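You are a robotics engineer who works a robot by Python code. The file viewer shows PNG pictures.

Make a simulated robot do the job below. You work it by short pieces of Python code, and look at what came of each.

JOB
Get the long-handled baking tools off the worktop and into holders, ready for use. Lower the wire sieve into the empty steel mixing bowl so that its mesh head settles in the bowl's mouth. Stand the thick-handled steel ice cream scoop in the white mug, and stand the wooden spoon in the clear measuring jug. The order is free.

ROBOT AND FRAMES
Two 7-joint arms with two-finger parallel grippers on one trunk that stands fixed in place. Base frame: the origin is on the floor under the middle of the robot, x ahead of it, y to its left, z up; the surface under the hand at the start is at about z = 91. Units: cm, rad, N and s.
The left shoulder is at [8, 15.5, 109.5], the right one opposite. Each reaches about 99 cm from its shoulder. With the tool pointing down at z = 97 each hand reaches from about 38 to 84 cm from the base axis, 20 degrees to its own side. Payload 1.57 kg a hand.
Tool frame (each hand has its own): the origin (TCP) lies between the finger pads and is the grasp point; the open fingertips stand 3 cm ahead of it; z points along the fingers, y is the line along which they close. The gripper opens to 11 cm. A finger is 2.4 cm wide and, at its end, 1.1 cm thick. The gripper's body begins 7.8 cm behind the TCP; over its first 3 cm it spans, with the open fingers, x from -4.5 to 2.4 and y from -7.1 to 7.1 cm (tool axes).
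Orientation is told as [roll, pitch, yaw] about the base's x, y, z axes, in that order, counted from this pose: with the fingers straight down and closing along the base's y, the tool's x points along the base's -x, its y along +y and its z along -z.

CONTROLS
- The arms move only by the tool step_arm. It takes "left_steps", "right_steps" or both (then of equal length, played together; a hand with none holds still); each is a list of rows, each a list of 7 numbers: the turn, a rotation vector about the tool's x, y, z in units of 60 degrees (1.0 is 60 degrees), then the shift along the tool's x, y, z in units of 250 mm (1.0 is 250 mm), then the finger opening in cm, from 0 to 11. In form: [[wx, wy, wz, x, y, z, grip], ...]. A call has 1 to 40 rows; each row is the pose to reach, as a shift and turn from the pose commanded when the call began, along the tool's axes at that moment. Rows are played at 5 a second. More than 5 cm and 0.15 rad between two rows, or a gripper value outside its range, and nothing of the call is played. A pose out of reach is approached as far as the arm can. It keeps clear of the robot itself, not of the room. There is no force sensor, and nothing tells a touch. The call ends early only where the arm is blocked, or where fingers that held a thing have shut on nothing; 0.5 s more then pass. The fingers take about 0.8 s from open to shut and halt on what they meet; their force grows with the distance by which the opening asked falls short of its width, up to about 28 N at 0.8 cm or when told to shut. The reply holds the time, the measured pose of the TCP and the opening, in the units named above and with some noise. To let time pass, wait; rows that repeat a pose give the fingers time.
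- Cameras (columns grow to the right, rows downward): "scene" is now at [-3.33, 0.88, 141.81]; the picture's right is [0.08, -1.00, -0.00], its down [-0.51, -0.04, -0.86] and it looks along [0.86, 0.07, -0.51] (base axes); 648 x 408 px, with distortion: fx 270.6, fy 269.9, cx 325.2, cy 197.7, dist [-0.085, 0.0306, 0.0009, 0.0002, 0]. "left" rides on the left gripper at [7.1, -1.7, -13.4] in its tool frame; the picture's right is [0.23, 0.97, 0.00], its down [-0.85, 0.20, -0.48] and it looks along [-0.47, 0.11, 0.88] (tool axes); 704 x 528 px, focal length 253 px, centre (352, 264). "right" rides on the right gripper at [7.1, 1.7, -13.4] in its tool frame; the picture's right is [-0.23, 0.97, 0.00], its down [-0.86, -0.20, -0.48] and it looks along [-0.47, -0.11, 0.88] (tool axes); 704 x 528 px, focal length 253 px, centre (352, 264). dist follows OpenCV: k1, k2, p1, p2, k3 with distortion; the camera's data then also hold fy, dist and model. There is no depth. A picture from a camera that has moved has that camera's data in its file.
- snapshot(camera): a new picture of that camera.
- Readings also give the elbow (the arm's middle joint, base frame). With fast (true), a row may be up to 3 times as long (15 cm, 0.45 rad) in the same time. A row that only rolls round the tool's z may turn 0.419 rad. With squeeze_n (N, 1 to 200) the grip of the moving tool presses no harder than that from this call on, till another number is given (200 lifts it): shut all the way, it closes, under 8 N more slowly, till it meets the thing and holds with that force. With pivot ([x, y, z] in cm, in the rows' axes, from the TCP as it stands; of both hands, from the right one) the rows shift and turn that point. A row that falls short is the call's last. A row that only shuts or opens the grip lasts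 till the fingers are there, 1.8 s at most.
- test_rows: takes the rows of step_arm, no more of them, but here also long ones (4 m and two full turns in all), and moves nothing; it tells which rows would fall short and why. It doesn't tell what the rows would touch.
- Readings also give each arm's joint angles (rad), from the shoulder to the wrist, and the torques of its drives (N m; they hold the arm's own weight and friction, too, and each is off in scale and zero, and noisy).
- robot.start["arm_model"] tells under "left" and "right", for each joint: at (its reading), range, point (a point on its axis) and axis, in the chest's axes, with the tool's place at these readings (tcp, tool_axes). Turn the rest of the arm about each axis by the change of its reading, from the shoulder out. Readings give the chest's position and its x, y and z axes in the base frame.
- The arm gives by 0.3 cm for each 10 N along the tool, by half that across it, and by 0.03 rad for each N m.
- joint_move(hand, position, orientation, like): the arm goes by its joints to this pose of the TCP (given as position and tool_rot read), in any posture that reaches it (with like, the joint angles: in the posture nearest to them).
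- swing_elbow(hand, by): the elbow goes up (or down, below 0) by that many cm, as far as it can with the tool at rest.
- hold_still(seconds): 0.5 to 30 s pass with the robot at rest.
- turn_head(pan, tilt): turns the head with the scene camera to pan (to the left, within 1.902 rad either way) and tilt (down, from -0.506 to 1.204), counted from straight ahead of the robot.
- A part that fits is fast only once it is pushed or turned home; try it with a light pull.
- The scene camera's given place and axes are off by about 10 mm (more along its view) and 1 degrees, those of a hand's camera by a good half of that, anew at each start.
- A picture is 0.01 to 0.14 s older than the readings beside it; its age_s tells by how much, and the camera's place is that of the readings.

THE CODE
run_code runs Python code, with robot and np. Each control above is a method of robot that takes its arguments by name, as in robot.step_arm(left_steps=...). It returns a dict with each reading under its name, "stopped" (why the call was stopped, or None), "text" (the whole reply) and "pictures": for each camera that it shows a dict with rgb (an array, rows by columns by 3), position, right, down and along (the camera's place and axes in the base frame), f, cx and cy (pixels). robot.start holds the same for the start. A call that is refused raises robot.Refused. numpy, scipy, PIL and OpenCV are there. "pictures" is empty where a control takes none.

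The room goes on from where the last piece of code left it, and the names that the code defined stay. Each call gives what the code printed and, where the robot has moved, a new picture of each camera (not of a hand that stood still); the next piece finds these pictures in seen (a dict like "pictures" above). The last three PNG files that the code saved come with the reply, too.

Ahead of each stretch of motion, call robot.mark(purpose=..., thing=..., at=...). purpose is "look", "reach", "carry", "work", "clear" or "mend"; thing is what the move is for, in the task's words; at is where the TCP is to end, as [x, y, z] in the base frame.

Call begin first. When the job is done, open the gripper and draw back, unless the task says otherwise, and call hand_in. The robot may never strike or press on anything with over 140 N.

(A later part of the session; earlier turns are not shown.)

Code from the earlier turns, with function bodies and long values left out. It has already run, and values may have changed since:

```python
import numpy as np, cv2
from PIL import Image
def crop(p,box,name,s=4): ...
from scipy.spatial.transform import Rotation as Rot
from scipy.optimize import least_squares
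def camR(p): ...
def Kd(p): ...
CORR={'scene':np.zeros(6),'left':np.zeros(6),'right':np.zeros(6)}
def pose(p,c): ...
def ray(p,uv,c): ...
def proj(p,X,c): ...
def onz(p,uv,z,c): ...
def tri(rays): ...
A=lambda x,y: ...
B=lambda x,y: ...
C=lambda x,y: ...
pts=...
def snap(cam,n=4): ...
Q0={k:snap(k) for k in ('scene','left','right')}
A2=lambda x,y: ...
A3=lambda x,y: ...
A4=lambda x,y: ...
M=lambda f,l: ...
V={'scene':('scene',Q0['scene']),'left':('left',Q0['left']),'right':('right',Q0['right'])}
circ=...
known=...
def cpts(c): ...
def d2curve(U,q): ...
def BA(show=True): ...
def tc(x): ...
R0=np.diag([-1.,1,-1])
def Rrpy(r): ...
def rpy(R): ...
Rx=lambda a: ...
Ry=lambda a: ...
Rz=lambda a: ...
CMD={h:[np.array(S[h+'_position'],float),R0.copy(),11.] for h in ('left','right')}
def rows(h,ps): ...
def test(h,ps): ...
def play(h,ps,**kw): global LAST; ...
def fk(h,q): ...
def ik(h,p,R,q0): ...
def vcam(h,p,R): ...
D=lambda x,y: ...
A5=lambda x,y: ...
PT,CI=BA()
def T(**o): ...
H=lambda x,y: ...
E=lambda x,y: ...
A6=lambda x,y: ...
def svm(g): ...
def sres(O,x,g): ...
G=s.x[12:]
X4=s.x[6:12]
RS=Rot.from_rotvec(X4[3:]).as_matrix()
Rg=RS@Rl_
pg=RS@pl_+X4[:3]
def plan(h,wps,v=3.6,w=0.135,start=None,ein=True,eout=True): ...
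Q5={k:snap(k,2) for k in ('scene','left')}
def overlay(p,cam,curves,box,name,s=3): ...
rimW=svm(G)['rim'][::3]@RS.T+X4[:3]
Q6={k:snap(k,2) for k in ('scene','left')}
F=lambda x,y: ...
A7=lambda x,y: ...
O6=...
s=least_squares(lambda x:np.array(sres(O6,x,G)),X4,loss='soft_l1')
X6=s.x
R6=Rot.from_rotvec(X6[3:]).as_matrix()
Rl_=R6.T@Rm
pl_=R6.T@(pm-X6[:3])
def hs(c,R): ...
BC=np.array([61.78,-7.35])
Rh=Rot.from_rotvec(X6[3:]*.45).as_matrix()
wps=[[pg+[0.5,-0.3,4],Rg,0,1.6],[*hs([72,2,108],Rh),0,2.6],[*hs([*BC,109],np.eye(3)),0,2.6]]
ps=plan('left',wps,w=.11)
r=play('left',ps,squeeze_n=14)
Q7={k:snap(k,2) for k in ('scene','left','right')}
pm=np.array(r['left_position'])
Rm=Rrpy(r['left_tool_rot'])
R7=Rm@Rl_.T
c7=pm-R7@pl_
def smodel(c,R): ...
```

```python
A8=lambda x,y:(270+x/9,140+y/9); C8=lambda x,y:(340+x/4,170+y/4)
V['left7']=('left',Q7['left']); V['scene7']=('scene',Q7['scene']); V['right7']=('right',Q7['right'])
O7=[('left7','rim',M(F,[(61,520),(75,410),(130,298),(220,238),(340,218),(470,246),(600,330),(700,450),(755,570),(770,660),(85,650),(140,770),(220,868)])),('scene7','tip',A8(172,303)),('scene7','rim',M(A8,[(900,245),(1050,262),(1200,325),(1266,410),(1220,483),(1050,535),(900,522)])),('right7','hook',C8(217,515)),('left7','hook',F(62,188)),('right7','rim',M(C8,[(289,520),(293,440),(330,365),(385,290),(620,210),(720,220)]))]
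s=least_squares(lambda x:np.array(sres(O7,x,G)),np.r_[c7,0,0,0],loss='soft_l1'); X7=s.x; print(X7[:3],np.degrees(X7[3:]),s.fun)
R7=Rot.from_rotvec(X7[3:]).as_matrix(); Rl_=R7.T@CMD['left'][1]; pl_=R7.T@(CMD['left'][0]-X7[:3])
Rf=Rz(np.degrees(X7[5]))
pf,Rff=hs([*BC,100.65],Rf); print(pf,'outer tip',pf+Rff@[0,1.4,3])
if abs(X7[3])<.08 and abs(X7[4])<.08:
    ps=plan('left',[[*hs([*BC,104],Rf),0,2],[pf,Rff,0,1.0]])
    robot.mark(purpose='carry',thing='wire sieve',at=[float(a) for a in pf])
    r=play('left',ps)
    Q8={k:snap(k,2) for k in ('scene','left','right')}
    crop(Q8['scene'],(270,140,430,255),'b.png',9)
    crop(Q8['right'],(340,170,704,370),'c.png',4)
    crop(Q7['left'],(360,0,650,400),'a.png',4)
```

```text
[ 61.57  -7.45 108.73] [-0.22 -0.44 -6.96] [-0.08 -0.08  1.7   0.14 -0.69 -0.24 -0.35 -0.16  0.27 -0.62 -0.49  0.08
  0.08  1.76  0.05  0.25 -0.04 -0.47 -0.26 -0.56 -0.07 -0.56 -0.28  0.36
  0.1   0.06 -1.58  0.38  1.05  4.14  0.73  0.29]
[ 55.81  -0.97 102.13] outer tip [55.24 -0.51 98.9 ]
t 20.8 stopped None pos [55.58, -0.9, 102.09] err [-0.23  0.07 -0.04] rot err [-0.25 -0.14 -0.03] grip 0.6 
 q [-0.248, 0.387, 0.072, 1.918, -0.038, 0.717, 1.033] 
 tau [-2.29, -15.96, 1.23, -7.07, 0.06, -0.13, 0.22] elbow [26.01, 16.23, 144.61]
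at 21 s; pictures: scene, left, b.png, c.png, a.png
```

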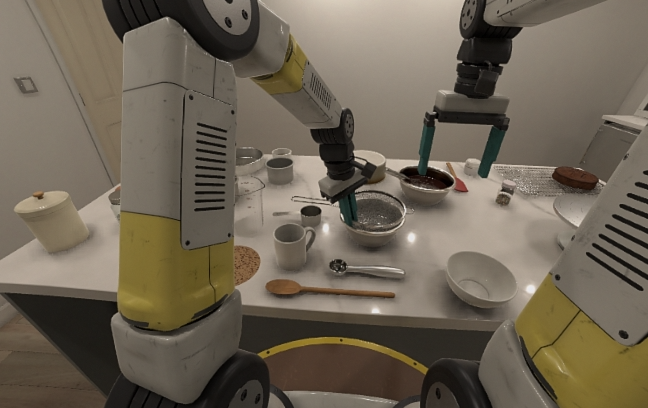

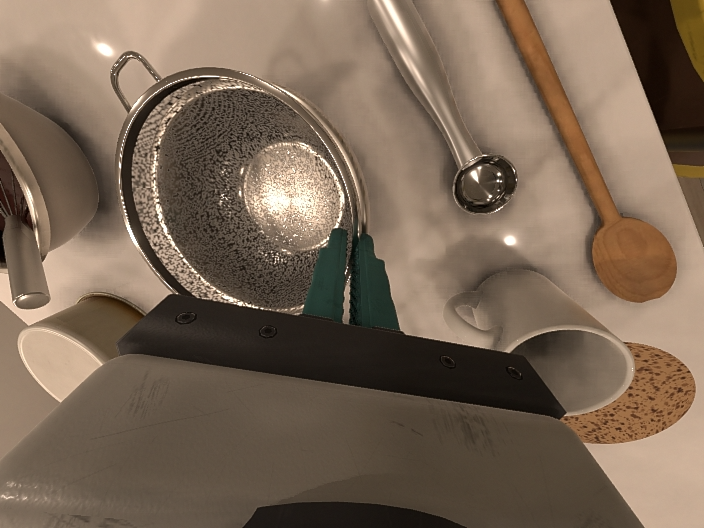

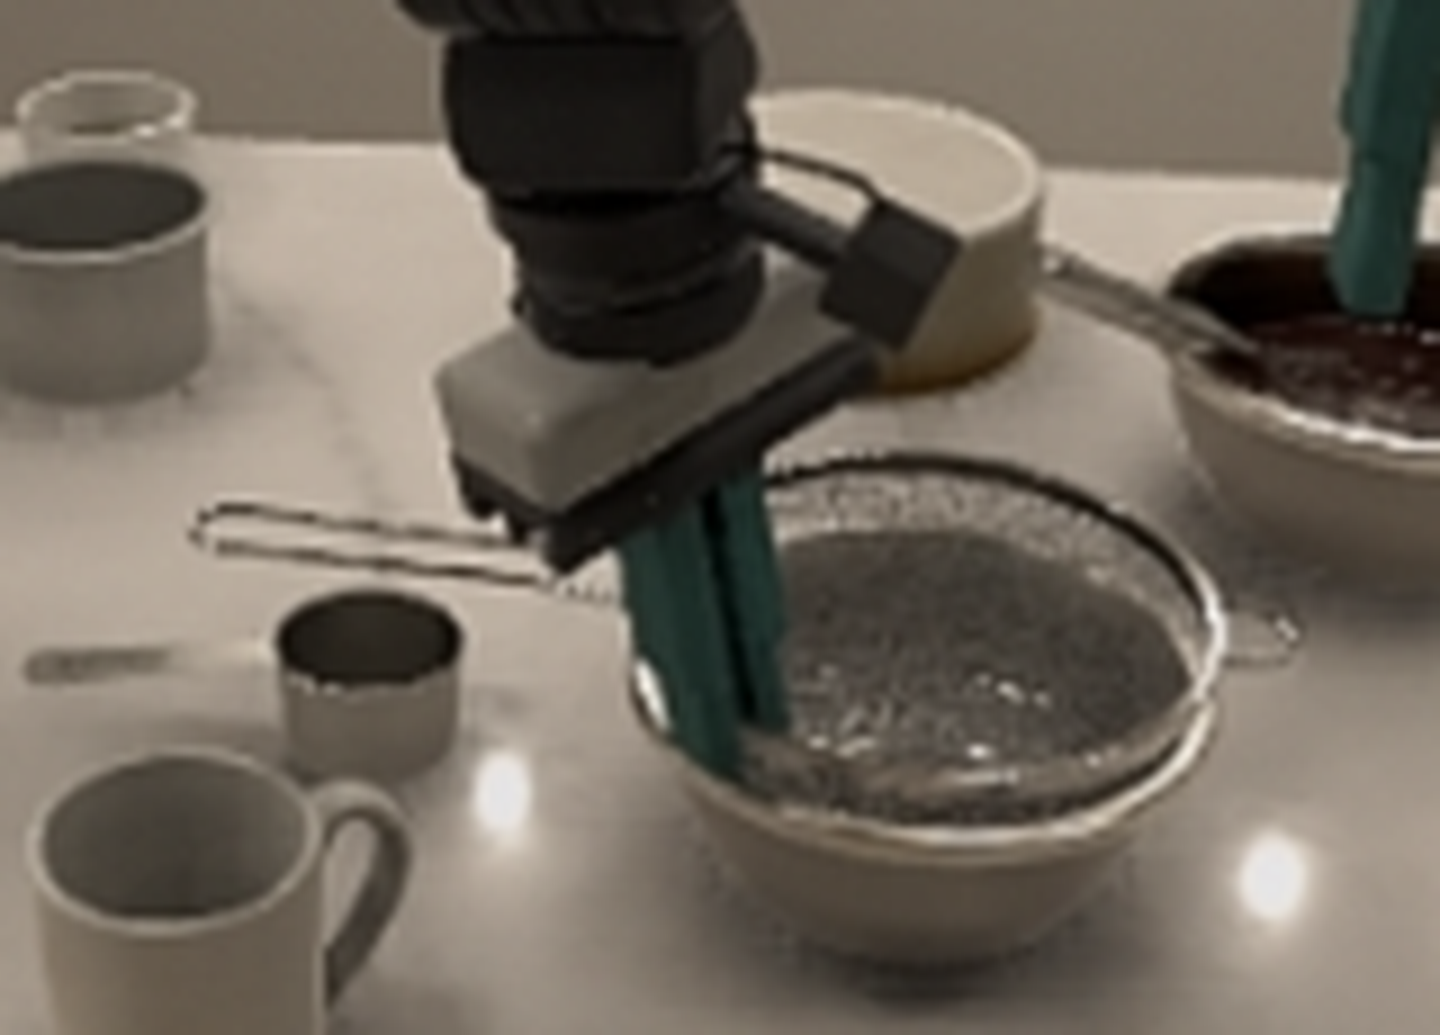

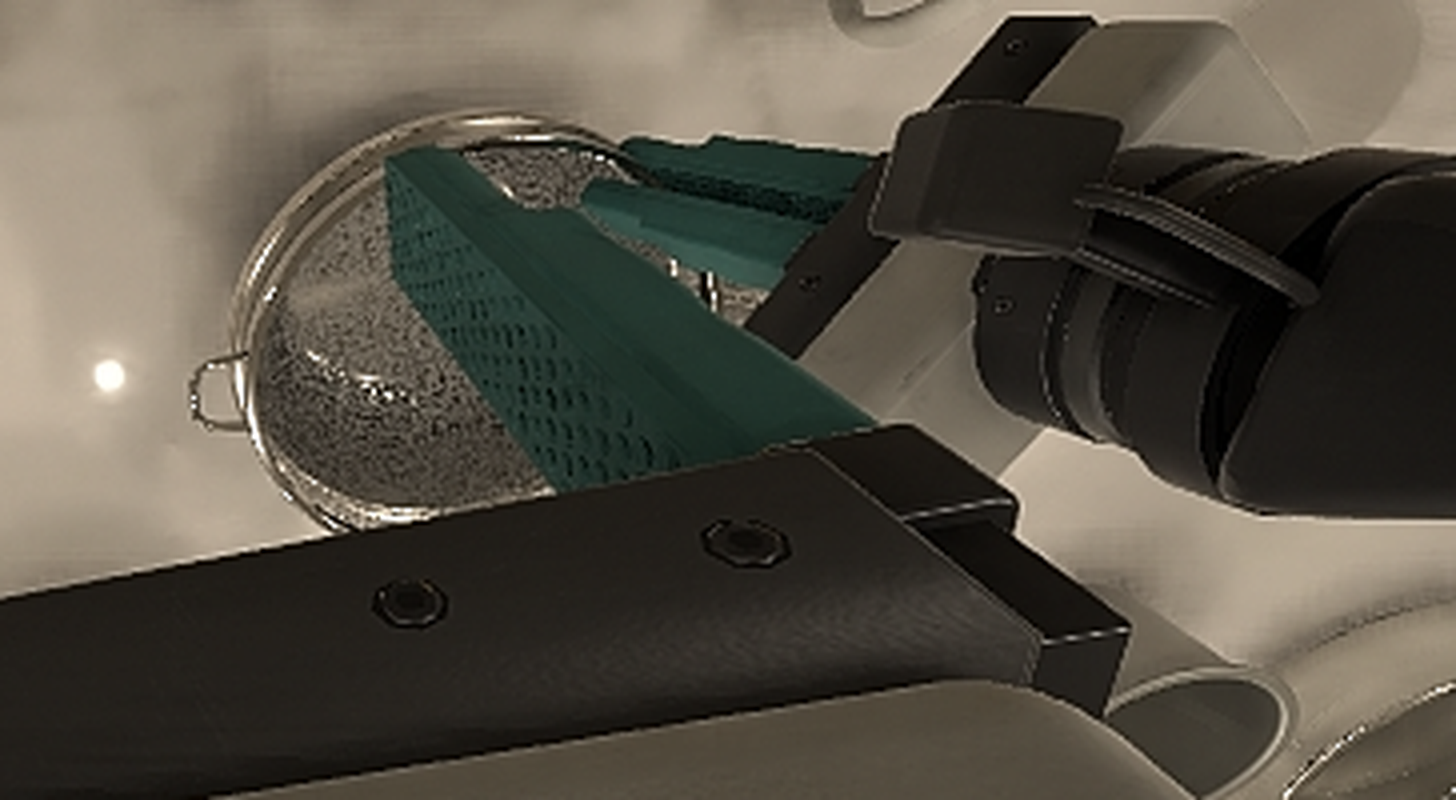

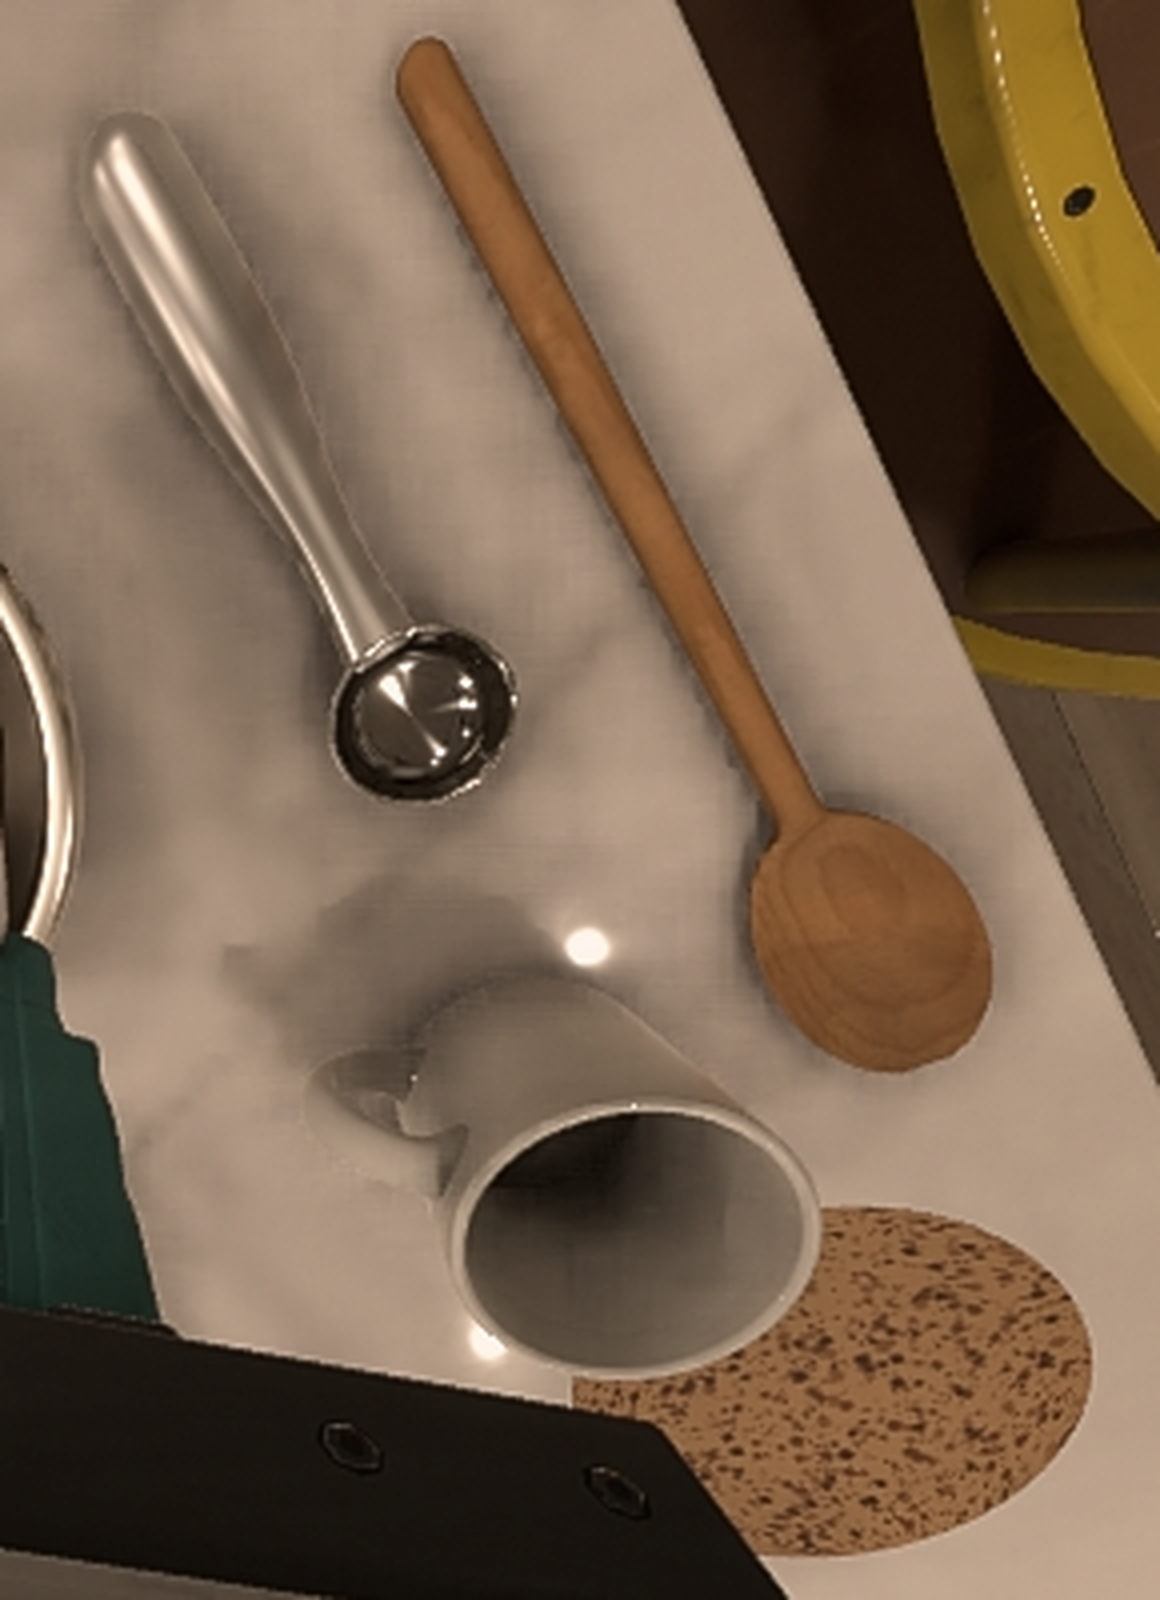

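```python
J=lambda x,y:(360+x/4,y/4)
V['left8']=('left',Q8['left'])
pts.pop('sv_tip',None); pts.pop('sv_hook',None)
pts['spoon_end']['left7']=J(420,42); pts['spoon_neck']['left7']=J(801,822); pts['scoop_end']['left7']=J(115,117); pts['scoop_neck']['left7']=J(383,643); pts['scoop_head']['left7']=J(424,713)
pts['spoon_neck']['left8']=(613.5,221.5); pts['scoop_head']['left8']=(485,184); pts['bowl_bottom']['left6']=F(716,155)
circ['mug']['obs']['left7']=M(J,[(456,1240),(490,1165),(570,1118),(650,1105),(750,1128),(812,1220),(780,1305),(700,1358),(610,1373),(520,1345),(470,1295)])
circ['cork']['obs']['left7']=M(J,[(850,1206),(980,1230),(1070,1300),(1092,1360),(1055,1460),(950,1530),(820,1556),(572,1385)])
PT,CI=BA()
edge=dict(scene=M(A,[(220,865),(1490,945)]),right=M(C,[(0,265),(880,0)]),left=M(B,[(1130,0),(1680,172)]),left7=M(J,[(675,0),(1160,1090)]))
def ef(x):
    out=[]
    for k,q in edge.items():
        for uv in q:
            X=onz(V[k][1],uv,x[0],CORR[V[k][0]]); out.append(X[0]-x[1]-x[2]*X[1])
    return out
s=least_squares(ef,[91,33,0]); print('edge',s.x,s.fun)
for n,q,z in [('spoon a',(515,320),91.55),('spoon b',(578,310),91.55),('tip',(925,1067),92),('head l',(752,940),92),('head r',(975,905),92),('sc a',(122,272),92.4),('sc b',(222,225),92.4),('sc c',(185,400),92.5),('sc d',(290,350),92.5),('h1',(335,757),93),('h2',(512,672),93),('mug in',(464,1245),100.5),('mug in',(803,1225),100.5)]:
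    print(n,onz(Q7['left'],J(*q),z,CORR['left']))
for q in [(908,420),(975,337),(985,528)]: print('mug floor',onz(Q0['left'],B(*q),91.7,CORR['left']))
for q in [(372,655),(685,600),(520,720)]: print('jug base',onz(Q0['scene'],A3(*q),91,CORR['scene']))
print('jug base',onz(Q0['left'],B(1300,733),91,CORR['left']),onz(Q0['right'],C(1040,790),91,CORR['right']))
Rsp=Rz(90)@R0
ps=plan('left',[[(54.5,-.3,108),Rz(8)@Rff,3,2.5],[(46,-1.8,107),Rx(-4)@Rz(72)@R0,4],[(39.8,-3,99.5),Rsp,4.5],[(39.45,-3,94.05),Rsp,4,1.5]])
test('left',ps);
```

```text
rms 0.6648466057312217
scene [-0.66  0.15 -0.23] [-0.01 -0.73  0.64]
left [ 0.39 -0.16  0.18] [ 0.14 -0.02 -0.42]
right [ 0.48 -0.53  0.15] [-0.18  0.34 -0.21]
spoon_end [ 38.91 -11.83  91.88]
spoon_neck [38.96  9.68 91.94]
scoop_end [ 45.13 -14.97  92.61]
scoop_neck [45.72 -0.84 92.92]
scoop_head [45.7   1.33 93.02]
mc_tip [63.53 22.13 95.04]
mc_root [65.72 13.87 95.01]
spout [ 62.23  23.07 105.82]
bowl_bottom [61.46 -7.29 91.52]
mug [ 48.41  13.68 100.51   3.79]
bowl [61.47 -7.55 98.23  8.81]
jug [ 61.87  30.11 105.58   5.88]
cork [45.44 29.15 91.07  7.51]
[ 1.45  0.28  1.21  0.11 -0.81 -0.37 -0.59 -0.22  1.03 -0.13]
edge [91.   34.12 -0.01] [-0.07  0.07 -0.   -0.   -0.04  0.08 -0.07  0.04]
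spoon a [39.54 -5.57 91.55]
spoon b [38.33 -4.85 91.55]
tip [38.98 18.17 92.  ]
head l [41.25 12.17 92.  ]
head r [36.43 14.11 92.  ]
sc a [ 46.6  -12.39  92.4 ]
sc b [ 44.18 -11.62  92.4 ]
sc c [46.84 -9.01 92.5 ]
sc d [44.22 -8.3  92.5 ]
h1 [48.15  1.01 93.  ]
h2 [43.44  1.66 93.  ]
mug in [ 51.6   11.96 100.5 ]
mug in [ 45.03  14.91 100.5 ]
mug floor [48.58 10.31 91.7 ]
mug floor [45.16 12.7  91.7 ]
mug floor [51.8 13.8 91.7]
jug base [59.47 34.37 91.  ]
jug base [63.11 25.57 91.  ]
jug base [56.91 28.83 91.  ]
jug base [57.1 29.1 91. ] [63.43 25.74 91.  ]
14 rows: every row is in reach
at 21 s; pictures: scene
```

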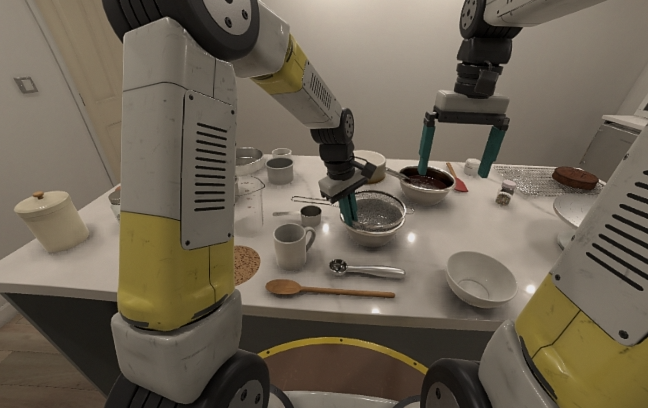

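```python
robot.mark(purpose='clear',thing='wire sieve',at=[55.2,-0.2,106.5])
p1=[[pf,Rff,2.4]]
p1+=plan('left',[[pf-4.5*Rff[:,2],Rff,2.6,2.2]],start=p1[0],eout=False)
r=play('left',p1)
ps=plan('left',[[(47,-1.6,107),Rx(-4)@Rz(68)@R0,4],[(39.1,-3,98.5),Rsp,4.2,2.8]],ein=False)
if not r['stopped']:
    robot.mark(purpose='reach',thing='wooden spoon',at=[39.0,-3,94.2])
    r=play('left',ps)
Q9={k:snap(k,2) for k in ('scene','left','right')}
crop(Q9['scene'],(255,170,430,315),'b.png',8)
crop(Q9['right'],(340,0,704,370),'c.png',3)
crop(Q9['left'],(240,40,480,340),'a.png',4)
```

```text
t 22.9 stopped None pos [55.11, -0.18, 106.41] err [-0.22 -0.07 -0.11] rot err [-0.12  0.05  0.02] grip 2.7 
 q [-0.25, 0.318, 0.073, 1.878, -0.03, 0.829, 1.031] 
 tau [-2.4, -13.99, 1.71, -7.89, 0.22, -0.11, 0.01] elbow [23.36, 17.26, 145.86]
t 25.3 stopped None pos [38.99, -2.97, 98.5] err [-0.11  0.03  0.  ] rot err [ 0.11  0.17 -0.16] grip 4.16 
 q [-0.634, 0.265, -0.056, 2.272, -0.187, 0.702, 2.297] 
 tau [-2.08, -10.71, 1.03, -6.05, 0.0, 0.03, 0.01] elbow [19.38, 13.6, 147.1]
at 25 s; pictures: scene, left, b.png, c.png, a.png
```

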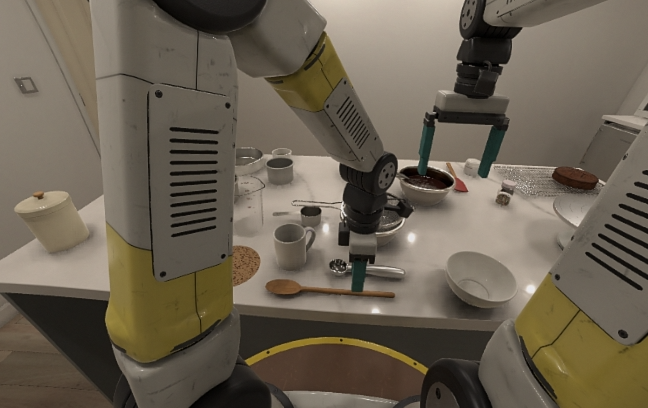

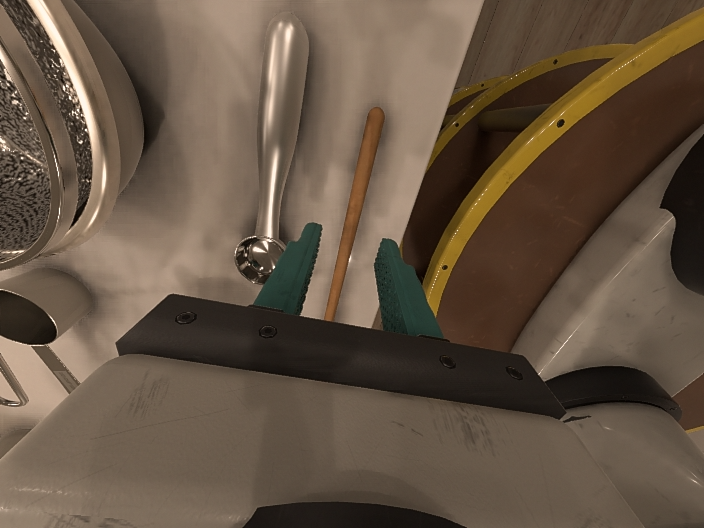

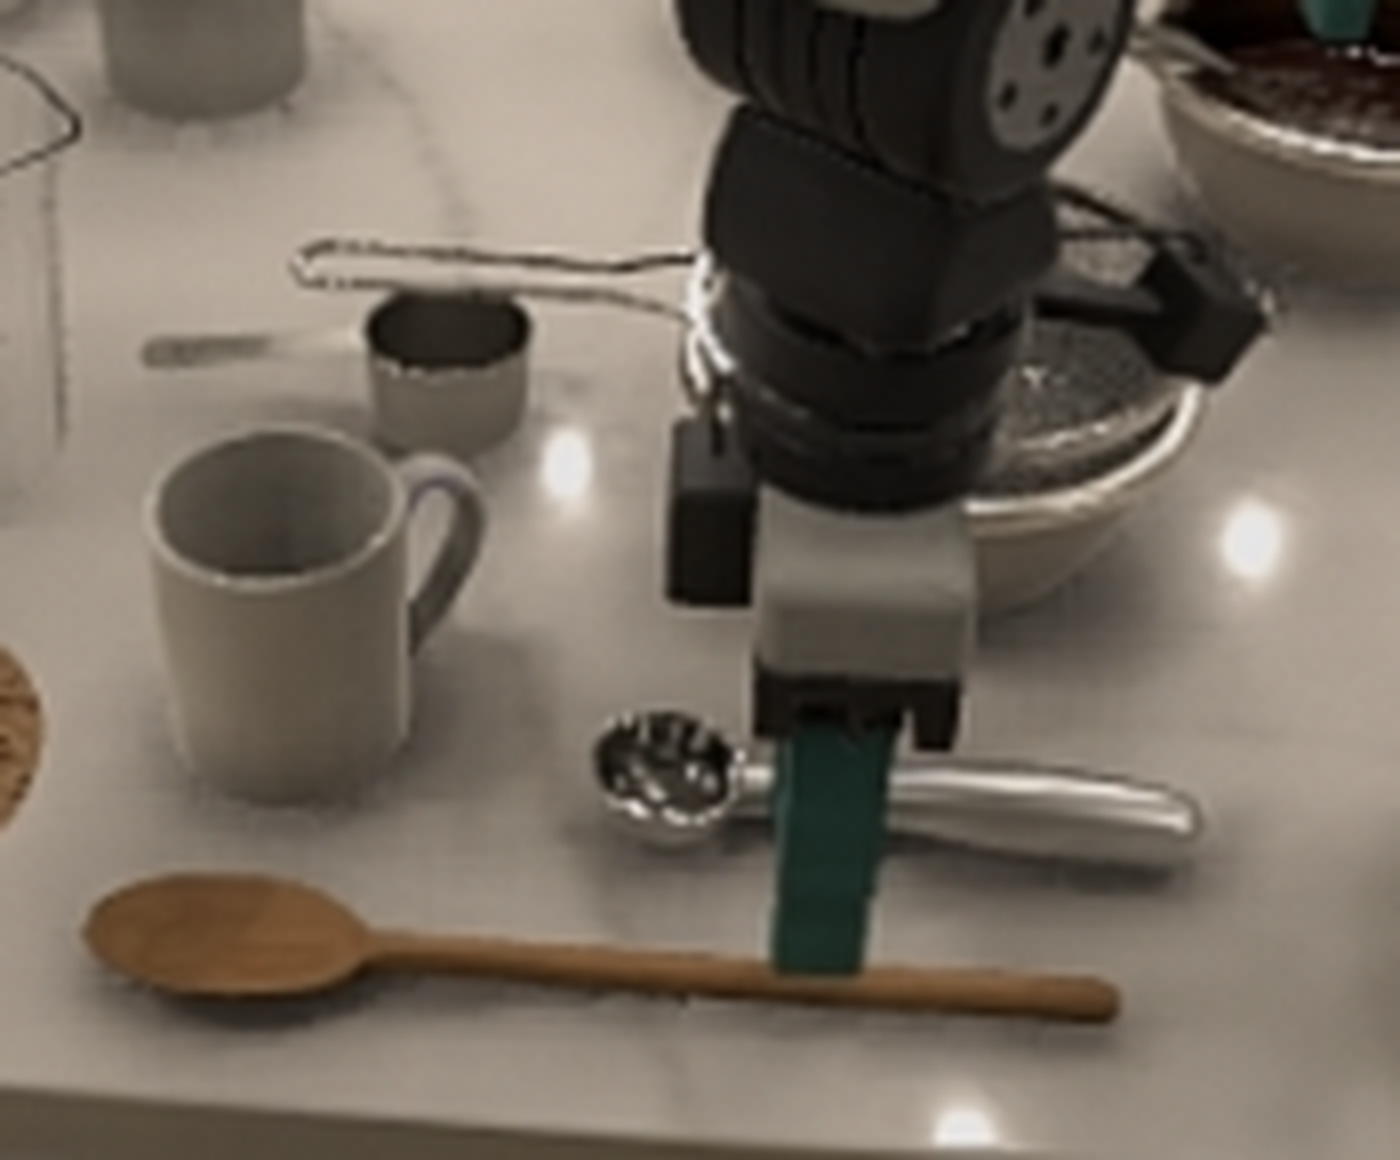

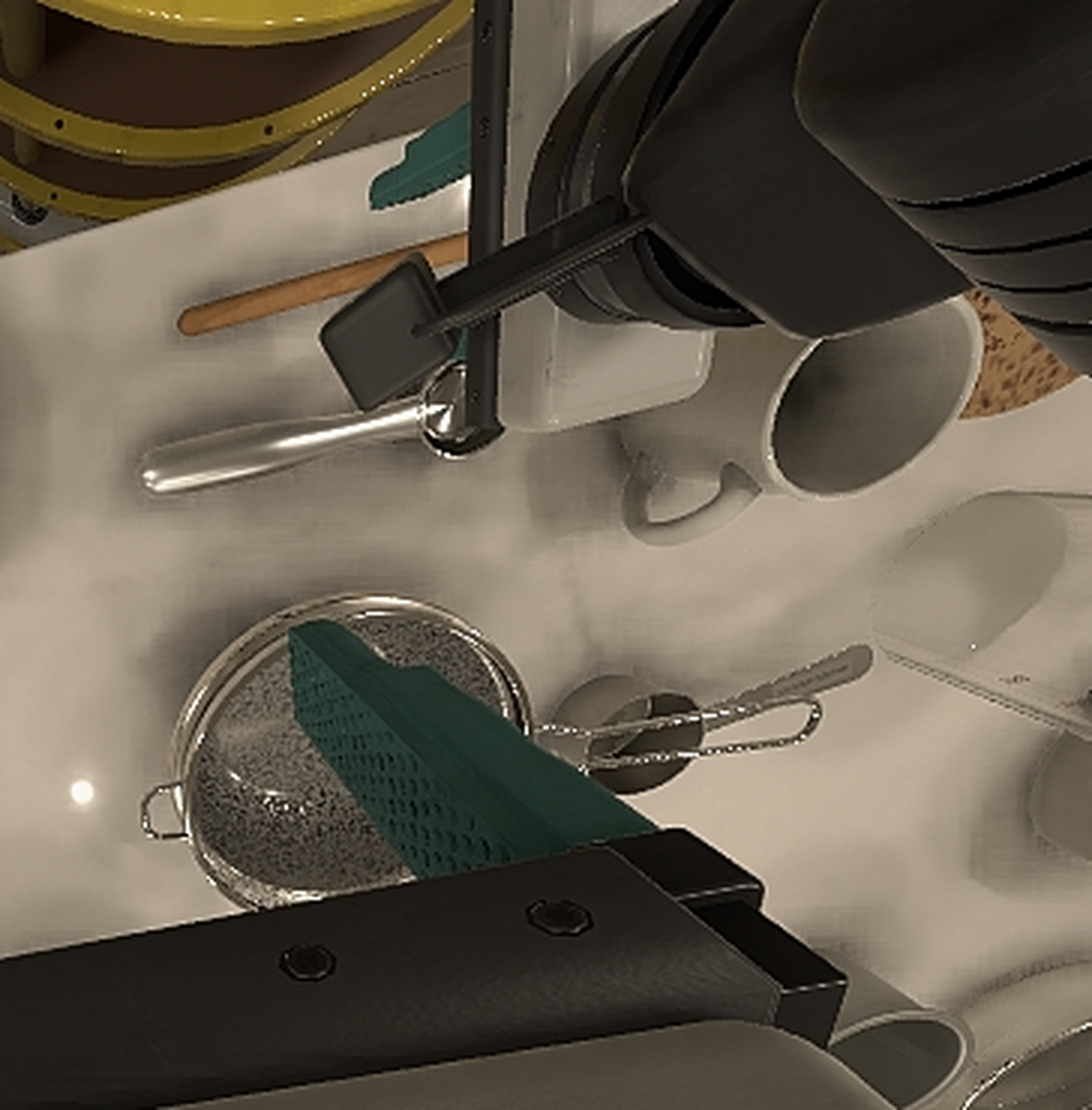

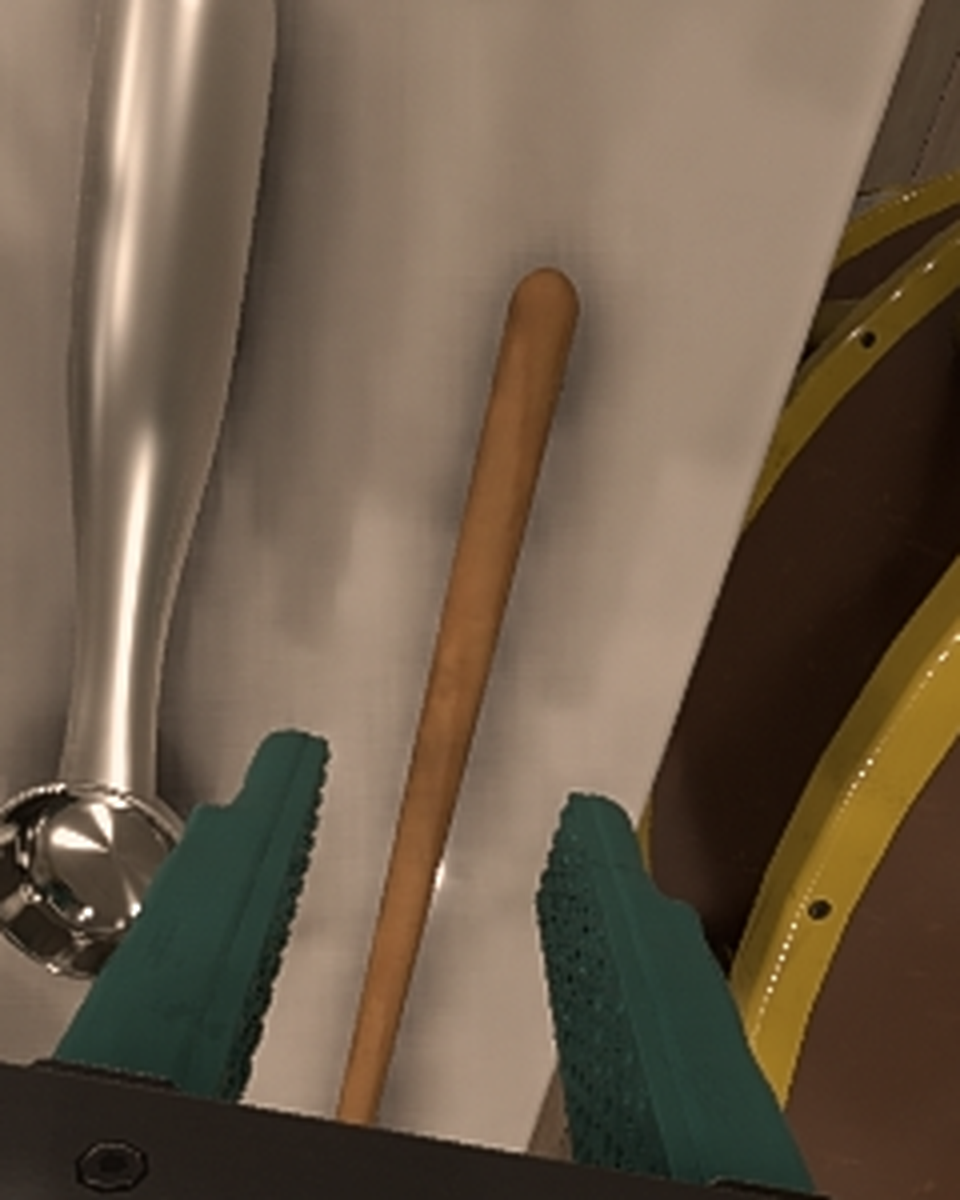

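```python
K9=lambda x,y:(240+x/4,40+y/4); A9=lambda x,y:(255+x/8,170+y/8); C9=lambda x,y:(340+x/3,y/3)
V['left9']=('left',Q9['left']); V['scene9']=('scene',Q9['scene']); V['right9']=('right',Q9['right'])
pm=np.array(r['left_position']); Rm=Rrpy(r['left_tool_rot'])
pts['spoon_end']['left9']=K9(550,268); pts['scoop_end']['left9']=(287,12); pts['scoop_head']['left9']=(261,260); pts['scoop_neck']['left9']=K9(105,783)
known.append(('scene9',A9(818,974),list(pm+Rm@[0,2.08+.9,3]))); known.append(('right9',C9(392,205),list(pm+Rm@[0,2.08,3])))
known.append(('left9',K9(327,738),list(pm+Rm@[1.0,-2.08,3]))); known.append(('left9',K9(570,794),list(pm+Rm@[1.0,2.08,3])))
PT,CI=BA()
edge['left9']=M(K9,[(922,0),(655,785)])
s=least_squares(ef,[91,33,0]); print('edge',s.x,s.fun)
for q in [(408,780),(460,790),(338,1120),(374,1125),(480,450),(545,465)]: print(onz(Q9['left'],K9(*q),91.75,CORR['left']))
for q in [(900,970),(900,1010),(1080,978),(1080,1022)]:
    t,v=ray(Q9['scene'],A9(*q),CORR['scene']); print(t+v*(39.05-t[0])/v[0],v)
```

```text
rms 0.7660547504434623
scene [-0.67  0.03 -0.36] [ 0.07 -0.67  0.64]
left [ 0.54 -0.29  0.1 ] [ 0.33  0.08 -0.1 ]
right [ 0.33 -0.69  0.02] [ 0.14  0.2  -0.07]
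spoon_end [ 39.05 -11.7   91.79]
spoon_neck [39.05  9.75 91.75]
scoop_end [ 45.33 -14.89  92.64]
scoop_neck [45.73 -0.77 92.44]
scoop_head [45.78  1.4  92.88]
mc_tip [63.53 22.19 94.86]
mc_root [65.73 13.94 94.89]
spout [ 62.31  23.2  105.64]
bowl_bottom [61.48 -7.09 91.45]
mug [ 48.47  13.76 100.28   3.78]
bowl [61.51 -7.37 98.16  8.8 ]
jug [ 61.95  30.24 105.37   5.87]
cork [45.52 29.22 90.75  7.5 ]
[ 1.97 -0.29  1.66 -0.36 -0.48 -0.52 -0.16 -0.22  1.46 -0.43  0.24  0.33
  1.03 -1.38  2.65  0.26  0.13 -1.05]
edge [90.82 34.19 -0.01] [-0.17  0.17  0.04  0.04 -0.01  0.12 -0.05  0.12 -0.11 -0.13]
[39.54 -2.02 91.75]
[38.4  -2.04 91.75]
[39.39  7.57 91.75]
[38.45  7.52 91.75]
[39.58 -8.66 91.75]
[38.34 -8.68 91.75]
[39.05 -5.49 92.32] [ 0.64 -0.1  -0.76]
[39.05 -5.65 90.58] [ 0.62 -0.1  -0.77]
[ 39.05 -10.56  92.45] [ 0.63 -0.17 -0.76]
[ 39.05 -10.82  90.55] [ 0.62 -0.17 -0.77]
at 25 s; pictures: none, as the robot has not moved
```

```python
pg=np.array([39.08,-3,94.08])
robot.mark(purpose='reach',thing='wooden spoon',at=pg.tolist())
ps=plan('left',[[pg,Rsp,3.2,1.6]])
ps+=[[pg,Rsp,0.]]
r=play('left',ps,squeeze_n=14)
Q10={k:snap(k,2) for k in ('scene','left','right')}
crop(Q10['scene'],(255,200,430,315),'b.png',7)
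crop(Q10['left'],(240,40,480,340),'a.png',4)
```

```text
t 28.1 stopped None pos [38.83, -2.95, 94.14] err [-0.25  0.05  0.06] rot err [ 0.29  0.06 -0.05] grip 1.12 
 q [-0.607, 0.36, -0.044, 2.318, -0.232, 0.564, 2.339] 
 tau [-2.2, -11.62, 0.36, -3.83, -0.23, 0.13, 0.15] elbow [22.33, 11.26, 145.88]
at 28 s; pictures: scene, left, b.png, a.png
```

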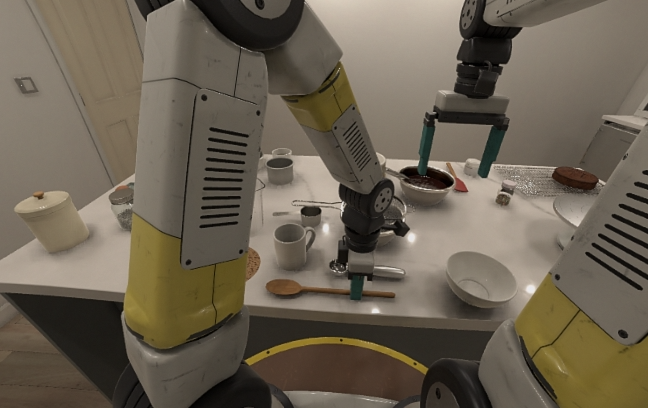

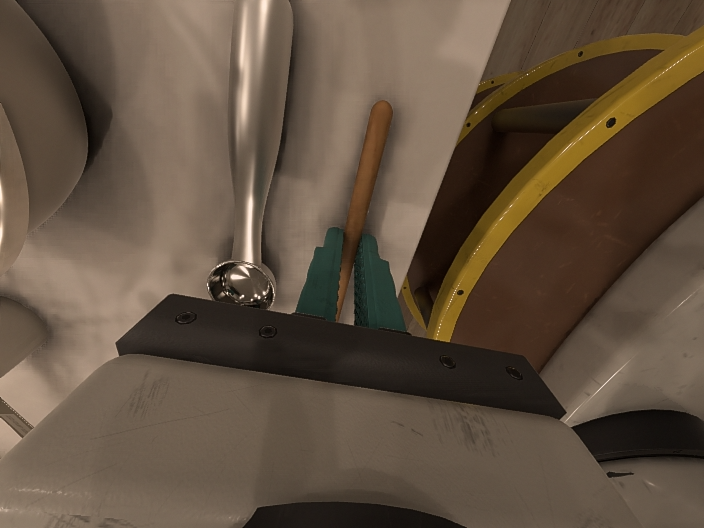

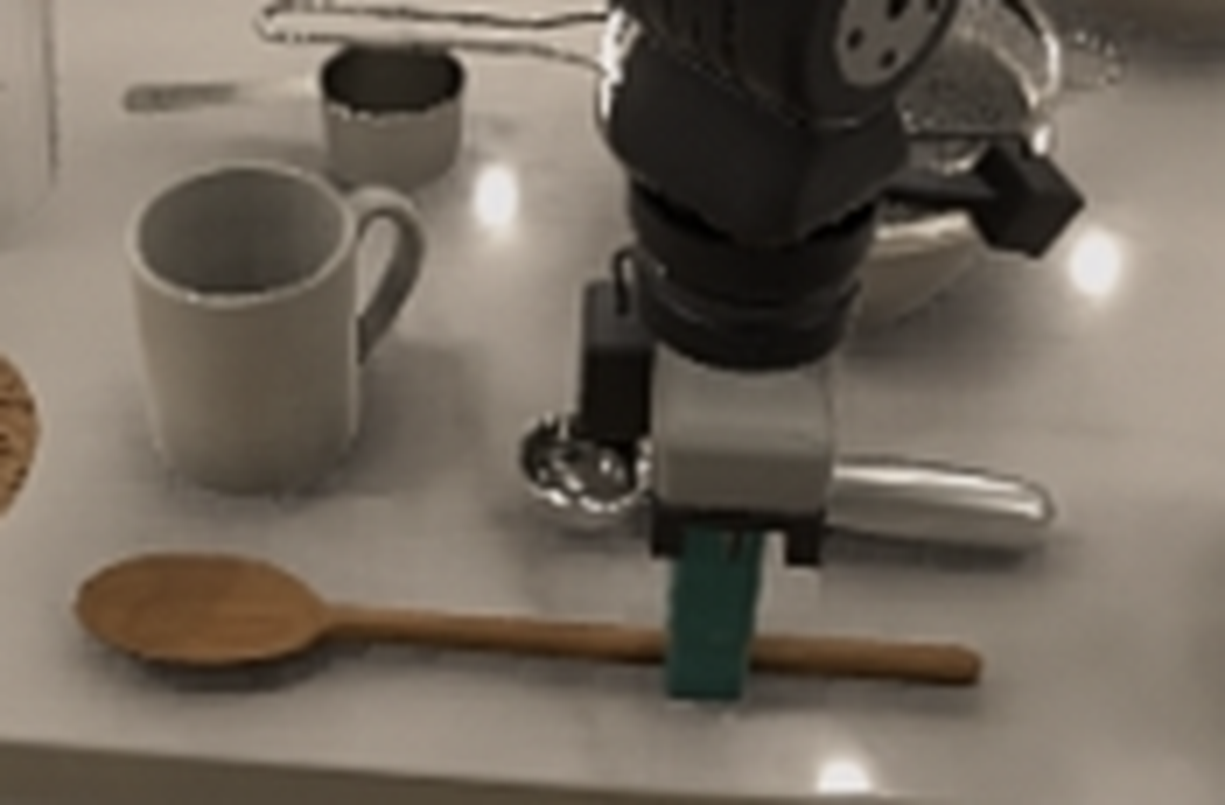

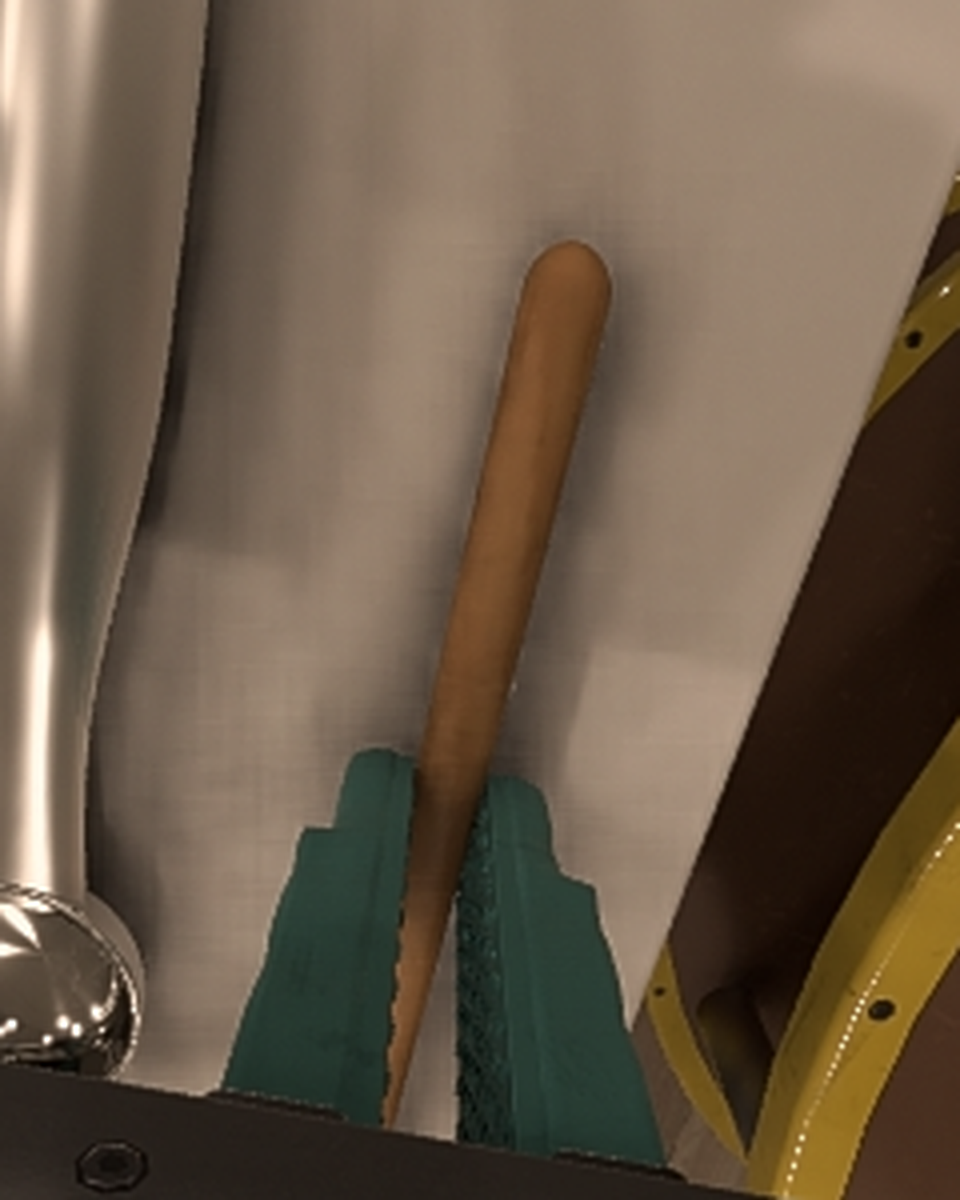

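```python
JC=np.array([61.9,30.15,0]); YAW=50; u=Rz(YAW)@np.array([0,-1.,0]); tipL=np.array([-21.2,0,2.1]); endL=np.array([8.7,0,2.55])
Rj=Rz(YAW)@Rx(-61)@Rsp
def attip(t,R): return np.array(t,float)-R@tipL
pa=attip(JC-1.8*u+[0,0,109],Rj); print(pa)
wps=[[pg+[0,0,6],Rx(-2)@Rsp,0,2],[(41,4,114),Rz(8)@Rx(-24)@Rsp,0],[(53,18,126.5),Rz(30)@Rx(-48)@Rsp,0],[pa,Rj,0,3]]
ps=plan('left',wps,w=.12)
q=np.array(r['left_joint angles'])
for p,R,g in ps:
    q,e=ik('left',p,R,q); print(p,'tip',p+R@tipL,'end',p+R@endL,q,round(e,2))
print(robot.test_rows(left_steps=rows('left',ps+[[attip(JC-3.4*u+[0,0,91.8],Rj),Rj,0]]))['text'])
```

```text
[ 66.99  25.88 128.56]
[39.08 -3.   94.75] tip [39.08 18.2  92.63] end [ 39.08 -11.7   92.2 ] [-0.6   0.35 -0.04  2.3  -0.22  0.58  2.33] 0.0
[39.08 -3.   96.18] tip [39.08 18.19 93.93] end [ 39.08 -11.72  93.69] [-0.6   0.32 -0.03  2.29 -0.21  0.62  2.31] 0.0
[39.08 -3.   98.18] tip [39.08 18.15 95.66] end [ 39.08 -11.75  95.81] [-0.59  0.27 -0.02  2.28 -0.18  0.67  2.29] 0.0
[ 39.09  -2.97 100.58] tip [39.08 18.12 97.63] end [ 39.09 -11.77  98.38] [-0.58  0.22 -0.01  2.26 -0.15  0.73  2.25] 0.0
[ 39.24  -2.27 103.27] tip [38.96 18.64 99.22] end [ 39.37 -11.17 101.54] [-0.54  0.15 -0.01  2.25 -0.08  0.78  2.17] 0.0
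[ 39.55  -0.97 106.13] tip [ 38.78  19.55 100.47] end [ 39.9   -9.97 105.1 ] [-0.49  0.07 -0.04  2.24  0.01  0.82  2.06] 0.0
[ 39.98   0.69 109.08] tip [ 38.59  20.58 101.57] end [ 40.62  -8.35 108.87] [-0.45 -0.01 -0.08  2.23  0.11  0.87  1.94] 0.0
[ 40.5    2.53 111.93] tip [ 38.45  21.58 102.62] end [ 41.48  -6.46 112.55] [-0.41 -0.07 -0.14  2.2   0.21  0.93  1.83] 0.0
[ 41.2    4.5  114.65] tip [ 38.45  22.59 103.75] end [ 42.55  -4.36 116.04] [-0.38 -0.11 -0.2   2.17  0.28  0.99  1.75] 0.0
[ 42.34   6.56 117.14] tip [ 38.88  23.67 104.93] end [ 44.09  -2.1  119.18] [-0.35 -0.14 -0.26  2.12  0.34  1.05  1.69] 0.0
[ 43.83   8.67 119.39] tip [ 39.71  24.75 106.05] end [ 45.99   0.26 122.02] [-0.32 -0.14 -0.32  2.06  0.4   1.1   1.65] 0.0
[ 45.57  10.79 121.45] tip [ 40.84  25.8  107.09] end [ 48.13   2.69 124.61] [-0.29 -0.13 -0.37  2.    0.46  1.14  1.61] 0.0
[ 47.5   12.91 123.28] tip [ 42.22  26.8  108.01] end [ 50.45   5.16 126.93] [-0.26 -0.11 -0.42  1.94  0.53  1.18  1.58] 0.0
[ 49.56  14.98 124.84] tip [ 43.82  27.73 108.76] end [ 52.89   7.62 128.95] [-0.24 -0.08 -0.46  1.88  0.59  1.2   1.56] 0.0
[ 51.77  16.98 126.05] tip [ 45.64  28.55 109.25] end [ 55.45  10.06 130.6 ] [-0.2  -0.04 -0.5   1.83  0.67  1.22  1.54] 0.0
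[ 54.14  18.88 126.81] tip [ 47.69  29.24 109.35] end [ 58.15  12.42 131.76] [-0.17  0.   -0.53  1.78  0.75  1.22  1.52] 0.0
[ 56.57  20.58 127.4 ] tip [ 49.94  29.8  109.37] end [ 60.85  14.6  132.7 ] [-0.14  0.05 -0.55  1.73  0.83  1.22  1.5 ] 0.0
[ 59.02  22.1  127.87] tip [ 52.32  30.26 109.37] end [ 63.52  16.59 133.49] [-0.11  0.1  -0.57  1.69  0.91  1.21  1.49] 0.0
[ 61.51  23.46 128.23] tip [ 54.82  30.65 109.32] end [ 66.19  18.4  134.13] [-0.09  0.14 -0.57  1.65  0.98  1.19  1.49] 0.0
[ 64.08  24.69 128.47] tip [ 57.47  30.99 109.22] end [ 68.9   20.08 134.61] [-0.07  0.19 -0.58  1.61  1.05  1.16  1.49] 0.0
[ 66.05  25.52 128.55] tip [ 59.54  31.21 109.08] end [ 70.96  21.23 134.85] [-0.06  0.22 -0.58  1.59  1.1   1.13  1.49] 0.0
[ 66.99  25.88 128.56] tip [ 60.52  31.31 109.  ] end [ 71.93  21.74 134.93] [-0.05  0.24 -0.57  1.57  1.12  1.12  1.49] 0.0
every row is in reach
at 28 s; pictures: scene
```

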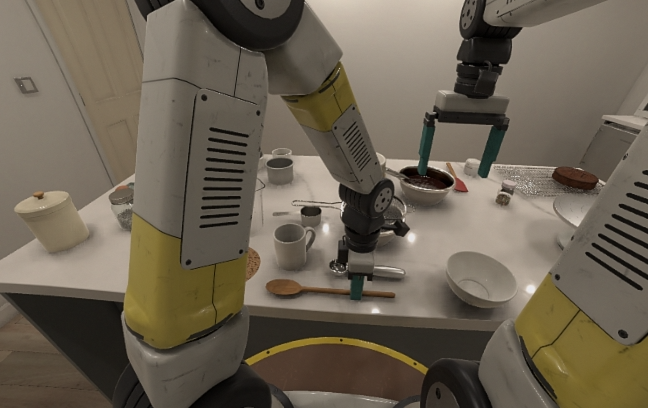

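```python
def wood(p):
    a=p['rgb'].astype(float); m=(a[...,0]>1.35*a[...,1])&(a[...,1]>1.35*a[...,2]); m[:,:320]=0; m[:,420:]=0; m[240:]=0; m[:40]=0
    m=cv2.morphologyEx(m.astype(np.uint8),cv2.MORPH_OPEN,np.ones((3,3))); ys,xs=np.nonzero(m); return (ys.min() if len(ys) else -99),len(ys)
w0=wood(Q10['left'])
pfin=attip(JC-3.4*u+[0,0,91.8],Rj)
robot.mark(purpose='carry',thing='wooden spoon',at=pfin.tolist())
r=play('left',plan('left',wps[:1],eout=False),squeeze_n=20)
w1=wood(snap('left',1)); print(w0,w1)
if abs(w1[0]-w0[0])<5 and r['left_gripper_width']>.8:
    r=play('left',plan('left',wps[1:],w=.12))
Q11={k:snap(k,2) for k in ('scene','left','right')}
print(wood(Q11['left']))
pm=np.array(r['left_position']); Rm=Rrpy(r['left_tool_rot'])
overlay(Q11['scene'],'scene',[np.linspace(pm+Rm@tipL,pm+Rm@endL,12),cpts(CI['jug'])[::8]],(170,60,330,250),'a.png',6)
```

```text
t 29.4 stopped None pos [38.98, -2.85, 100.42] err [-0.1   0.15  0.34] rot err [ 0.05  0.29 -0.17] grip 1.12 
 q [-0.578, 0.22, -0.01, 2.265, -0.152, 0.731, 2.253] 
 tau [-2.59, -9.95, 1.24, -6.21, 0.01, 0.01, 0.07] elbow [18.47, 14.98, 147.2]
(np.int64(100), 2821) (np.int64(101), 3540)
t 34.0 stopped None pos [66.64, 25.99, 128.68] err [-0.35  0.11  0.12] rot err [0.05 0.23 0.06] grip 1.12 
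 q [-0.01, 0.215, -0.52, 1.578, 1.098, 1.107, 1.506] 
 tau [-2.68, -12.71, 0.79, -9.24, 0.99, 0.07, 0.08] elbow [19.64, 23.47, 146.52]
(np.int64(100), 3019)
at 34 s; pictures: scene, left, a.png
```

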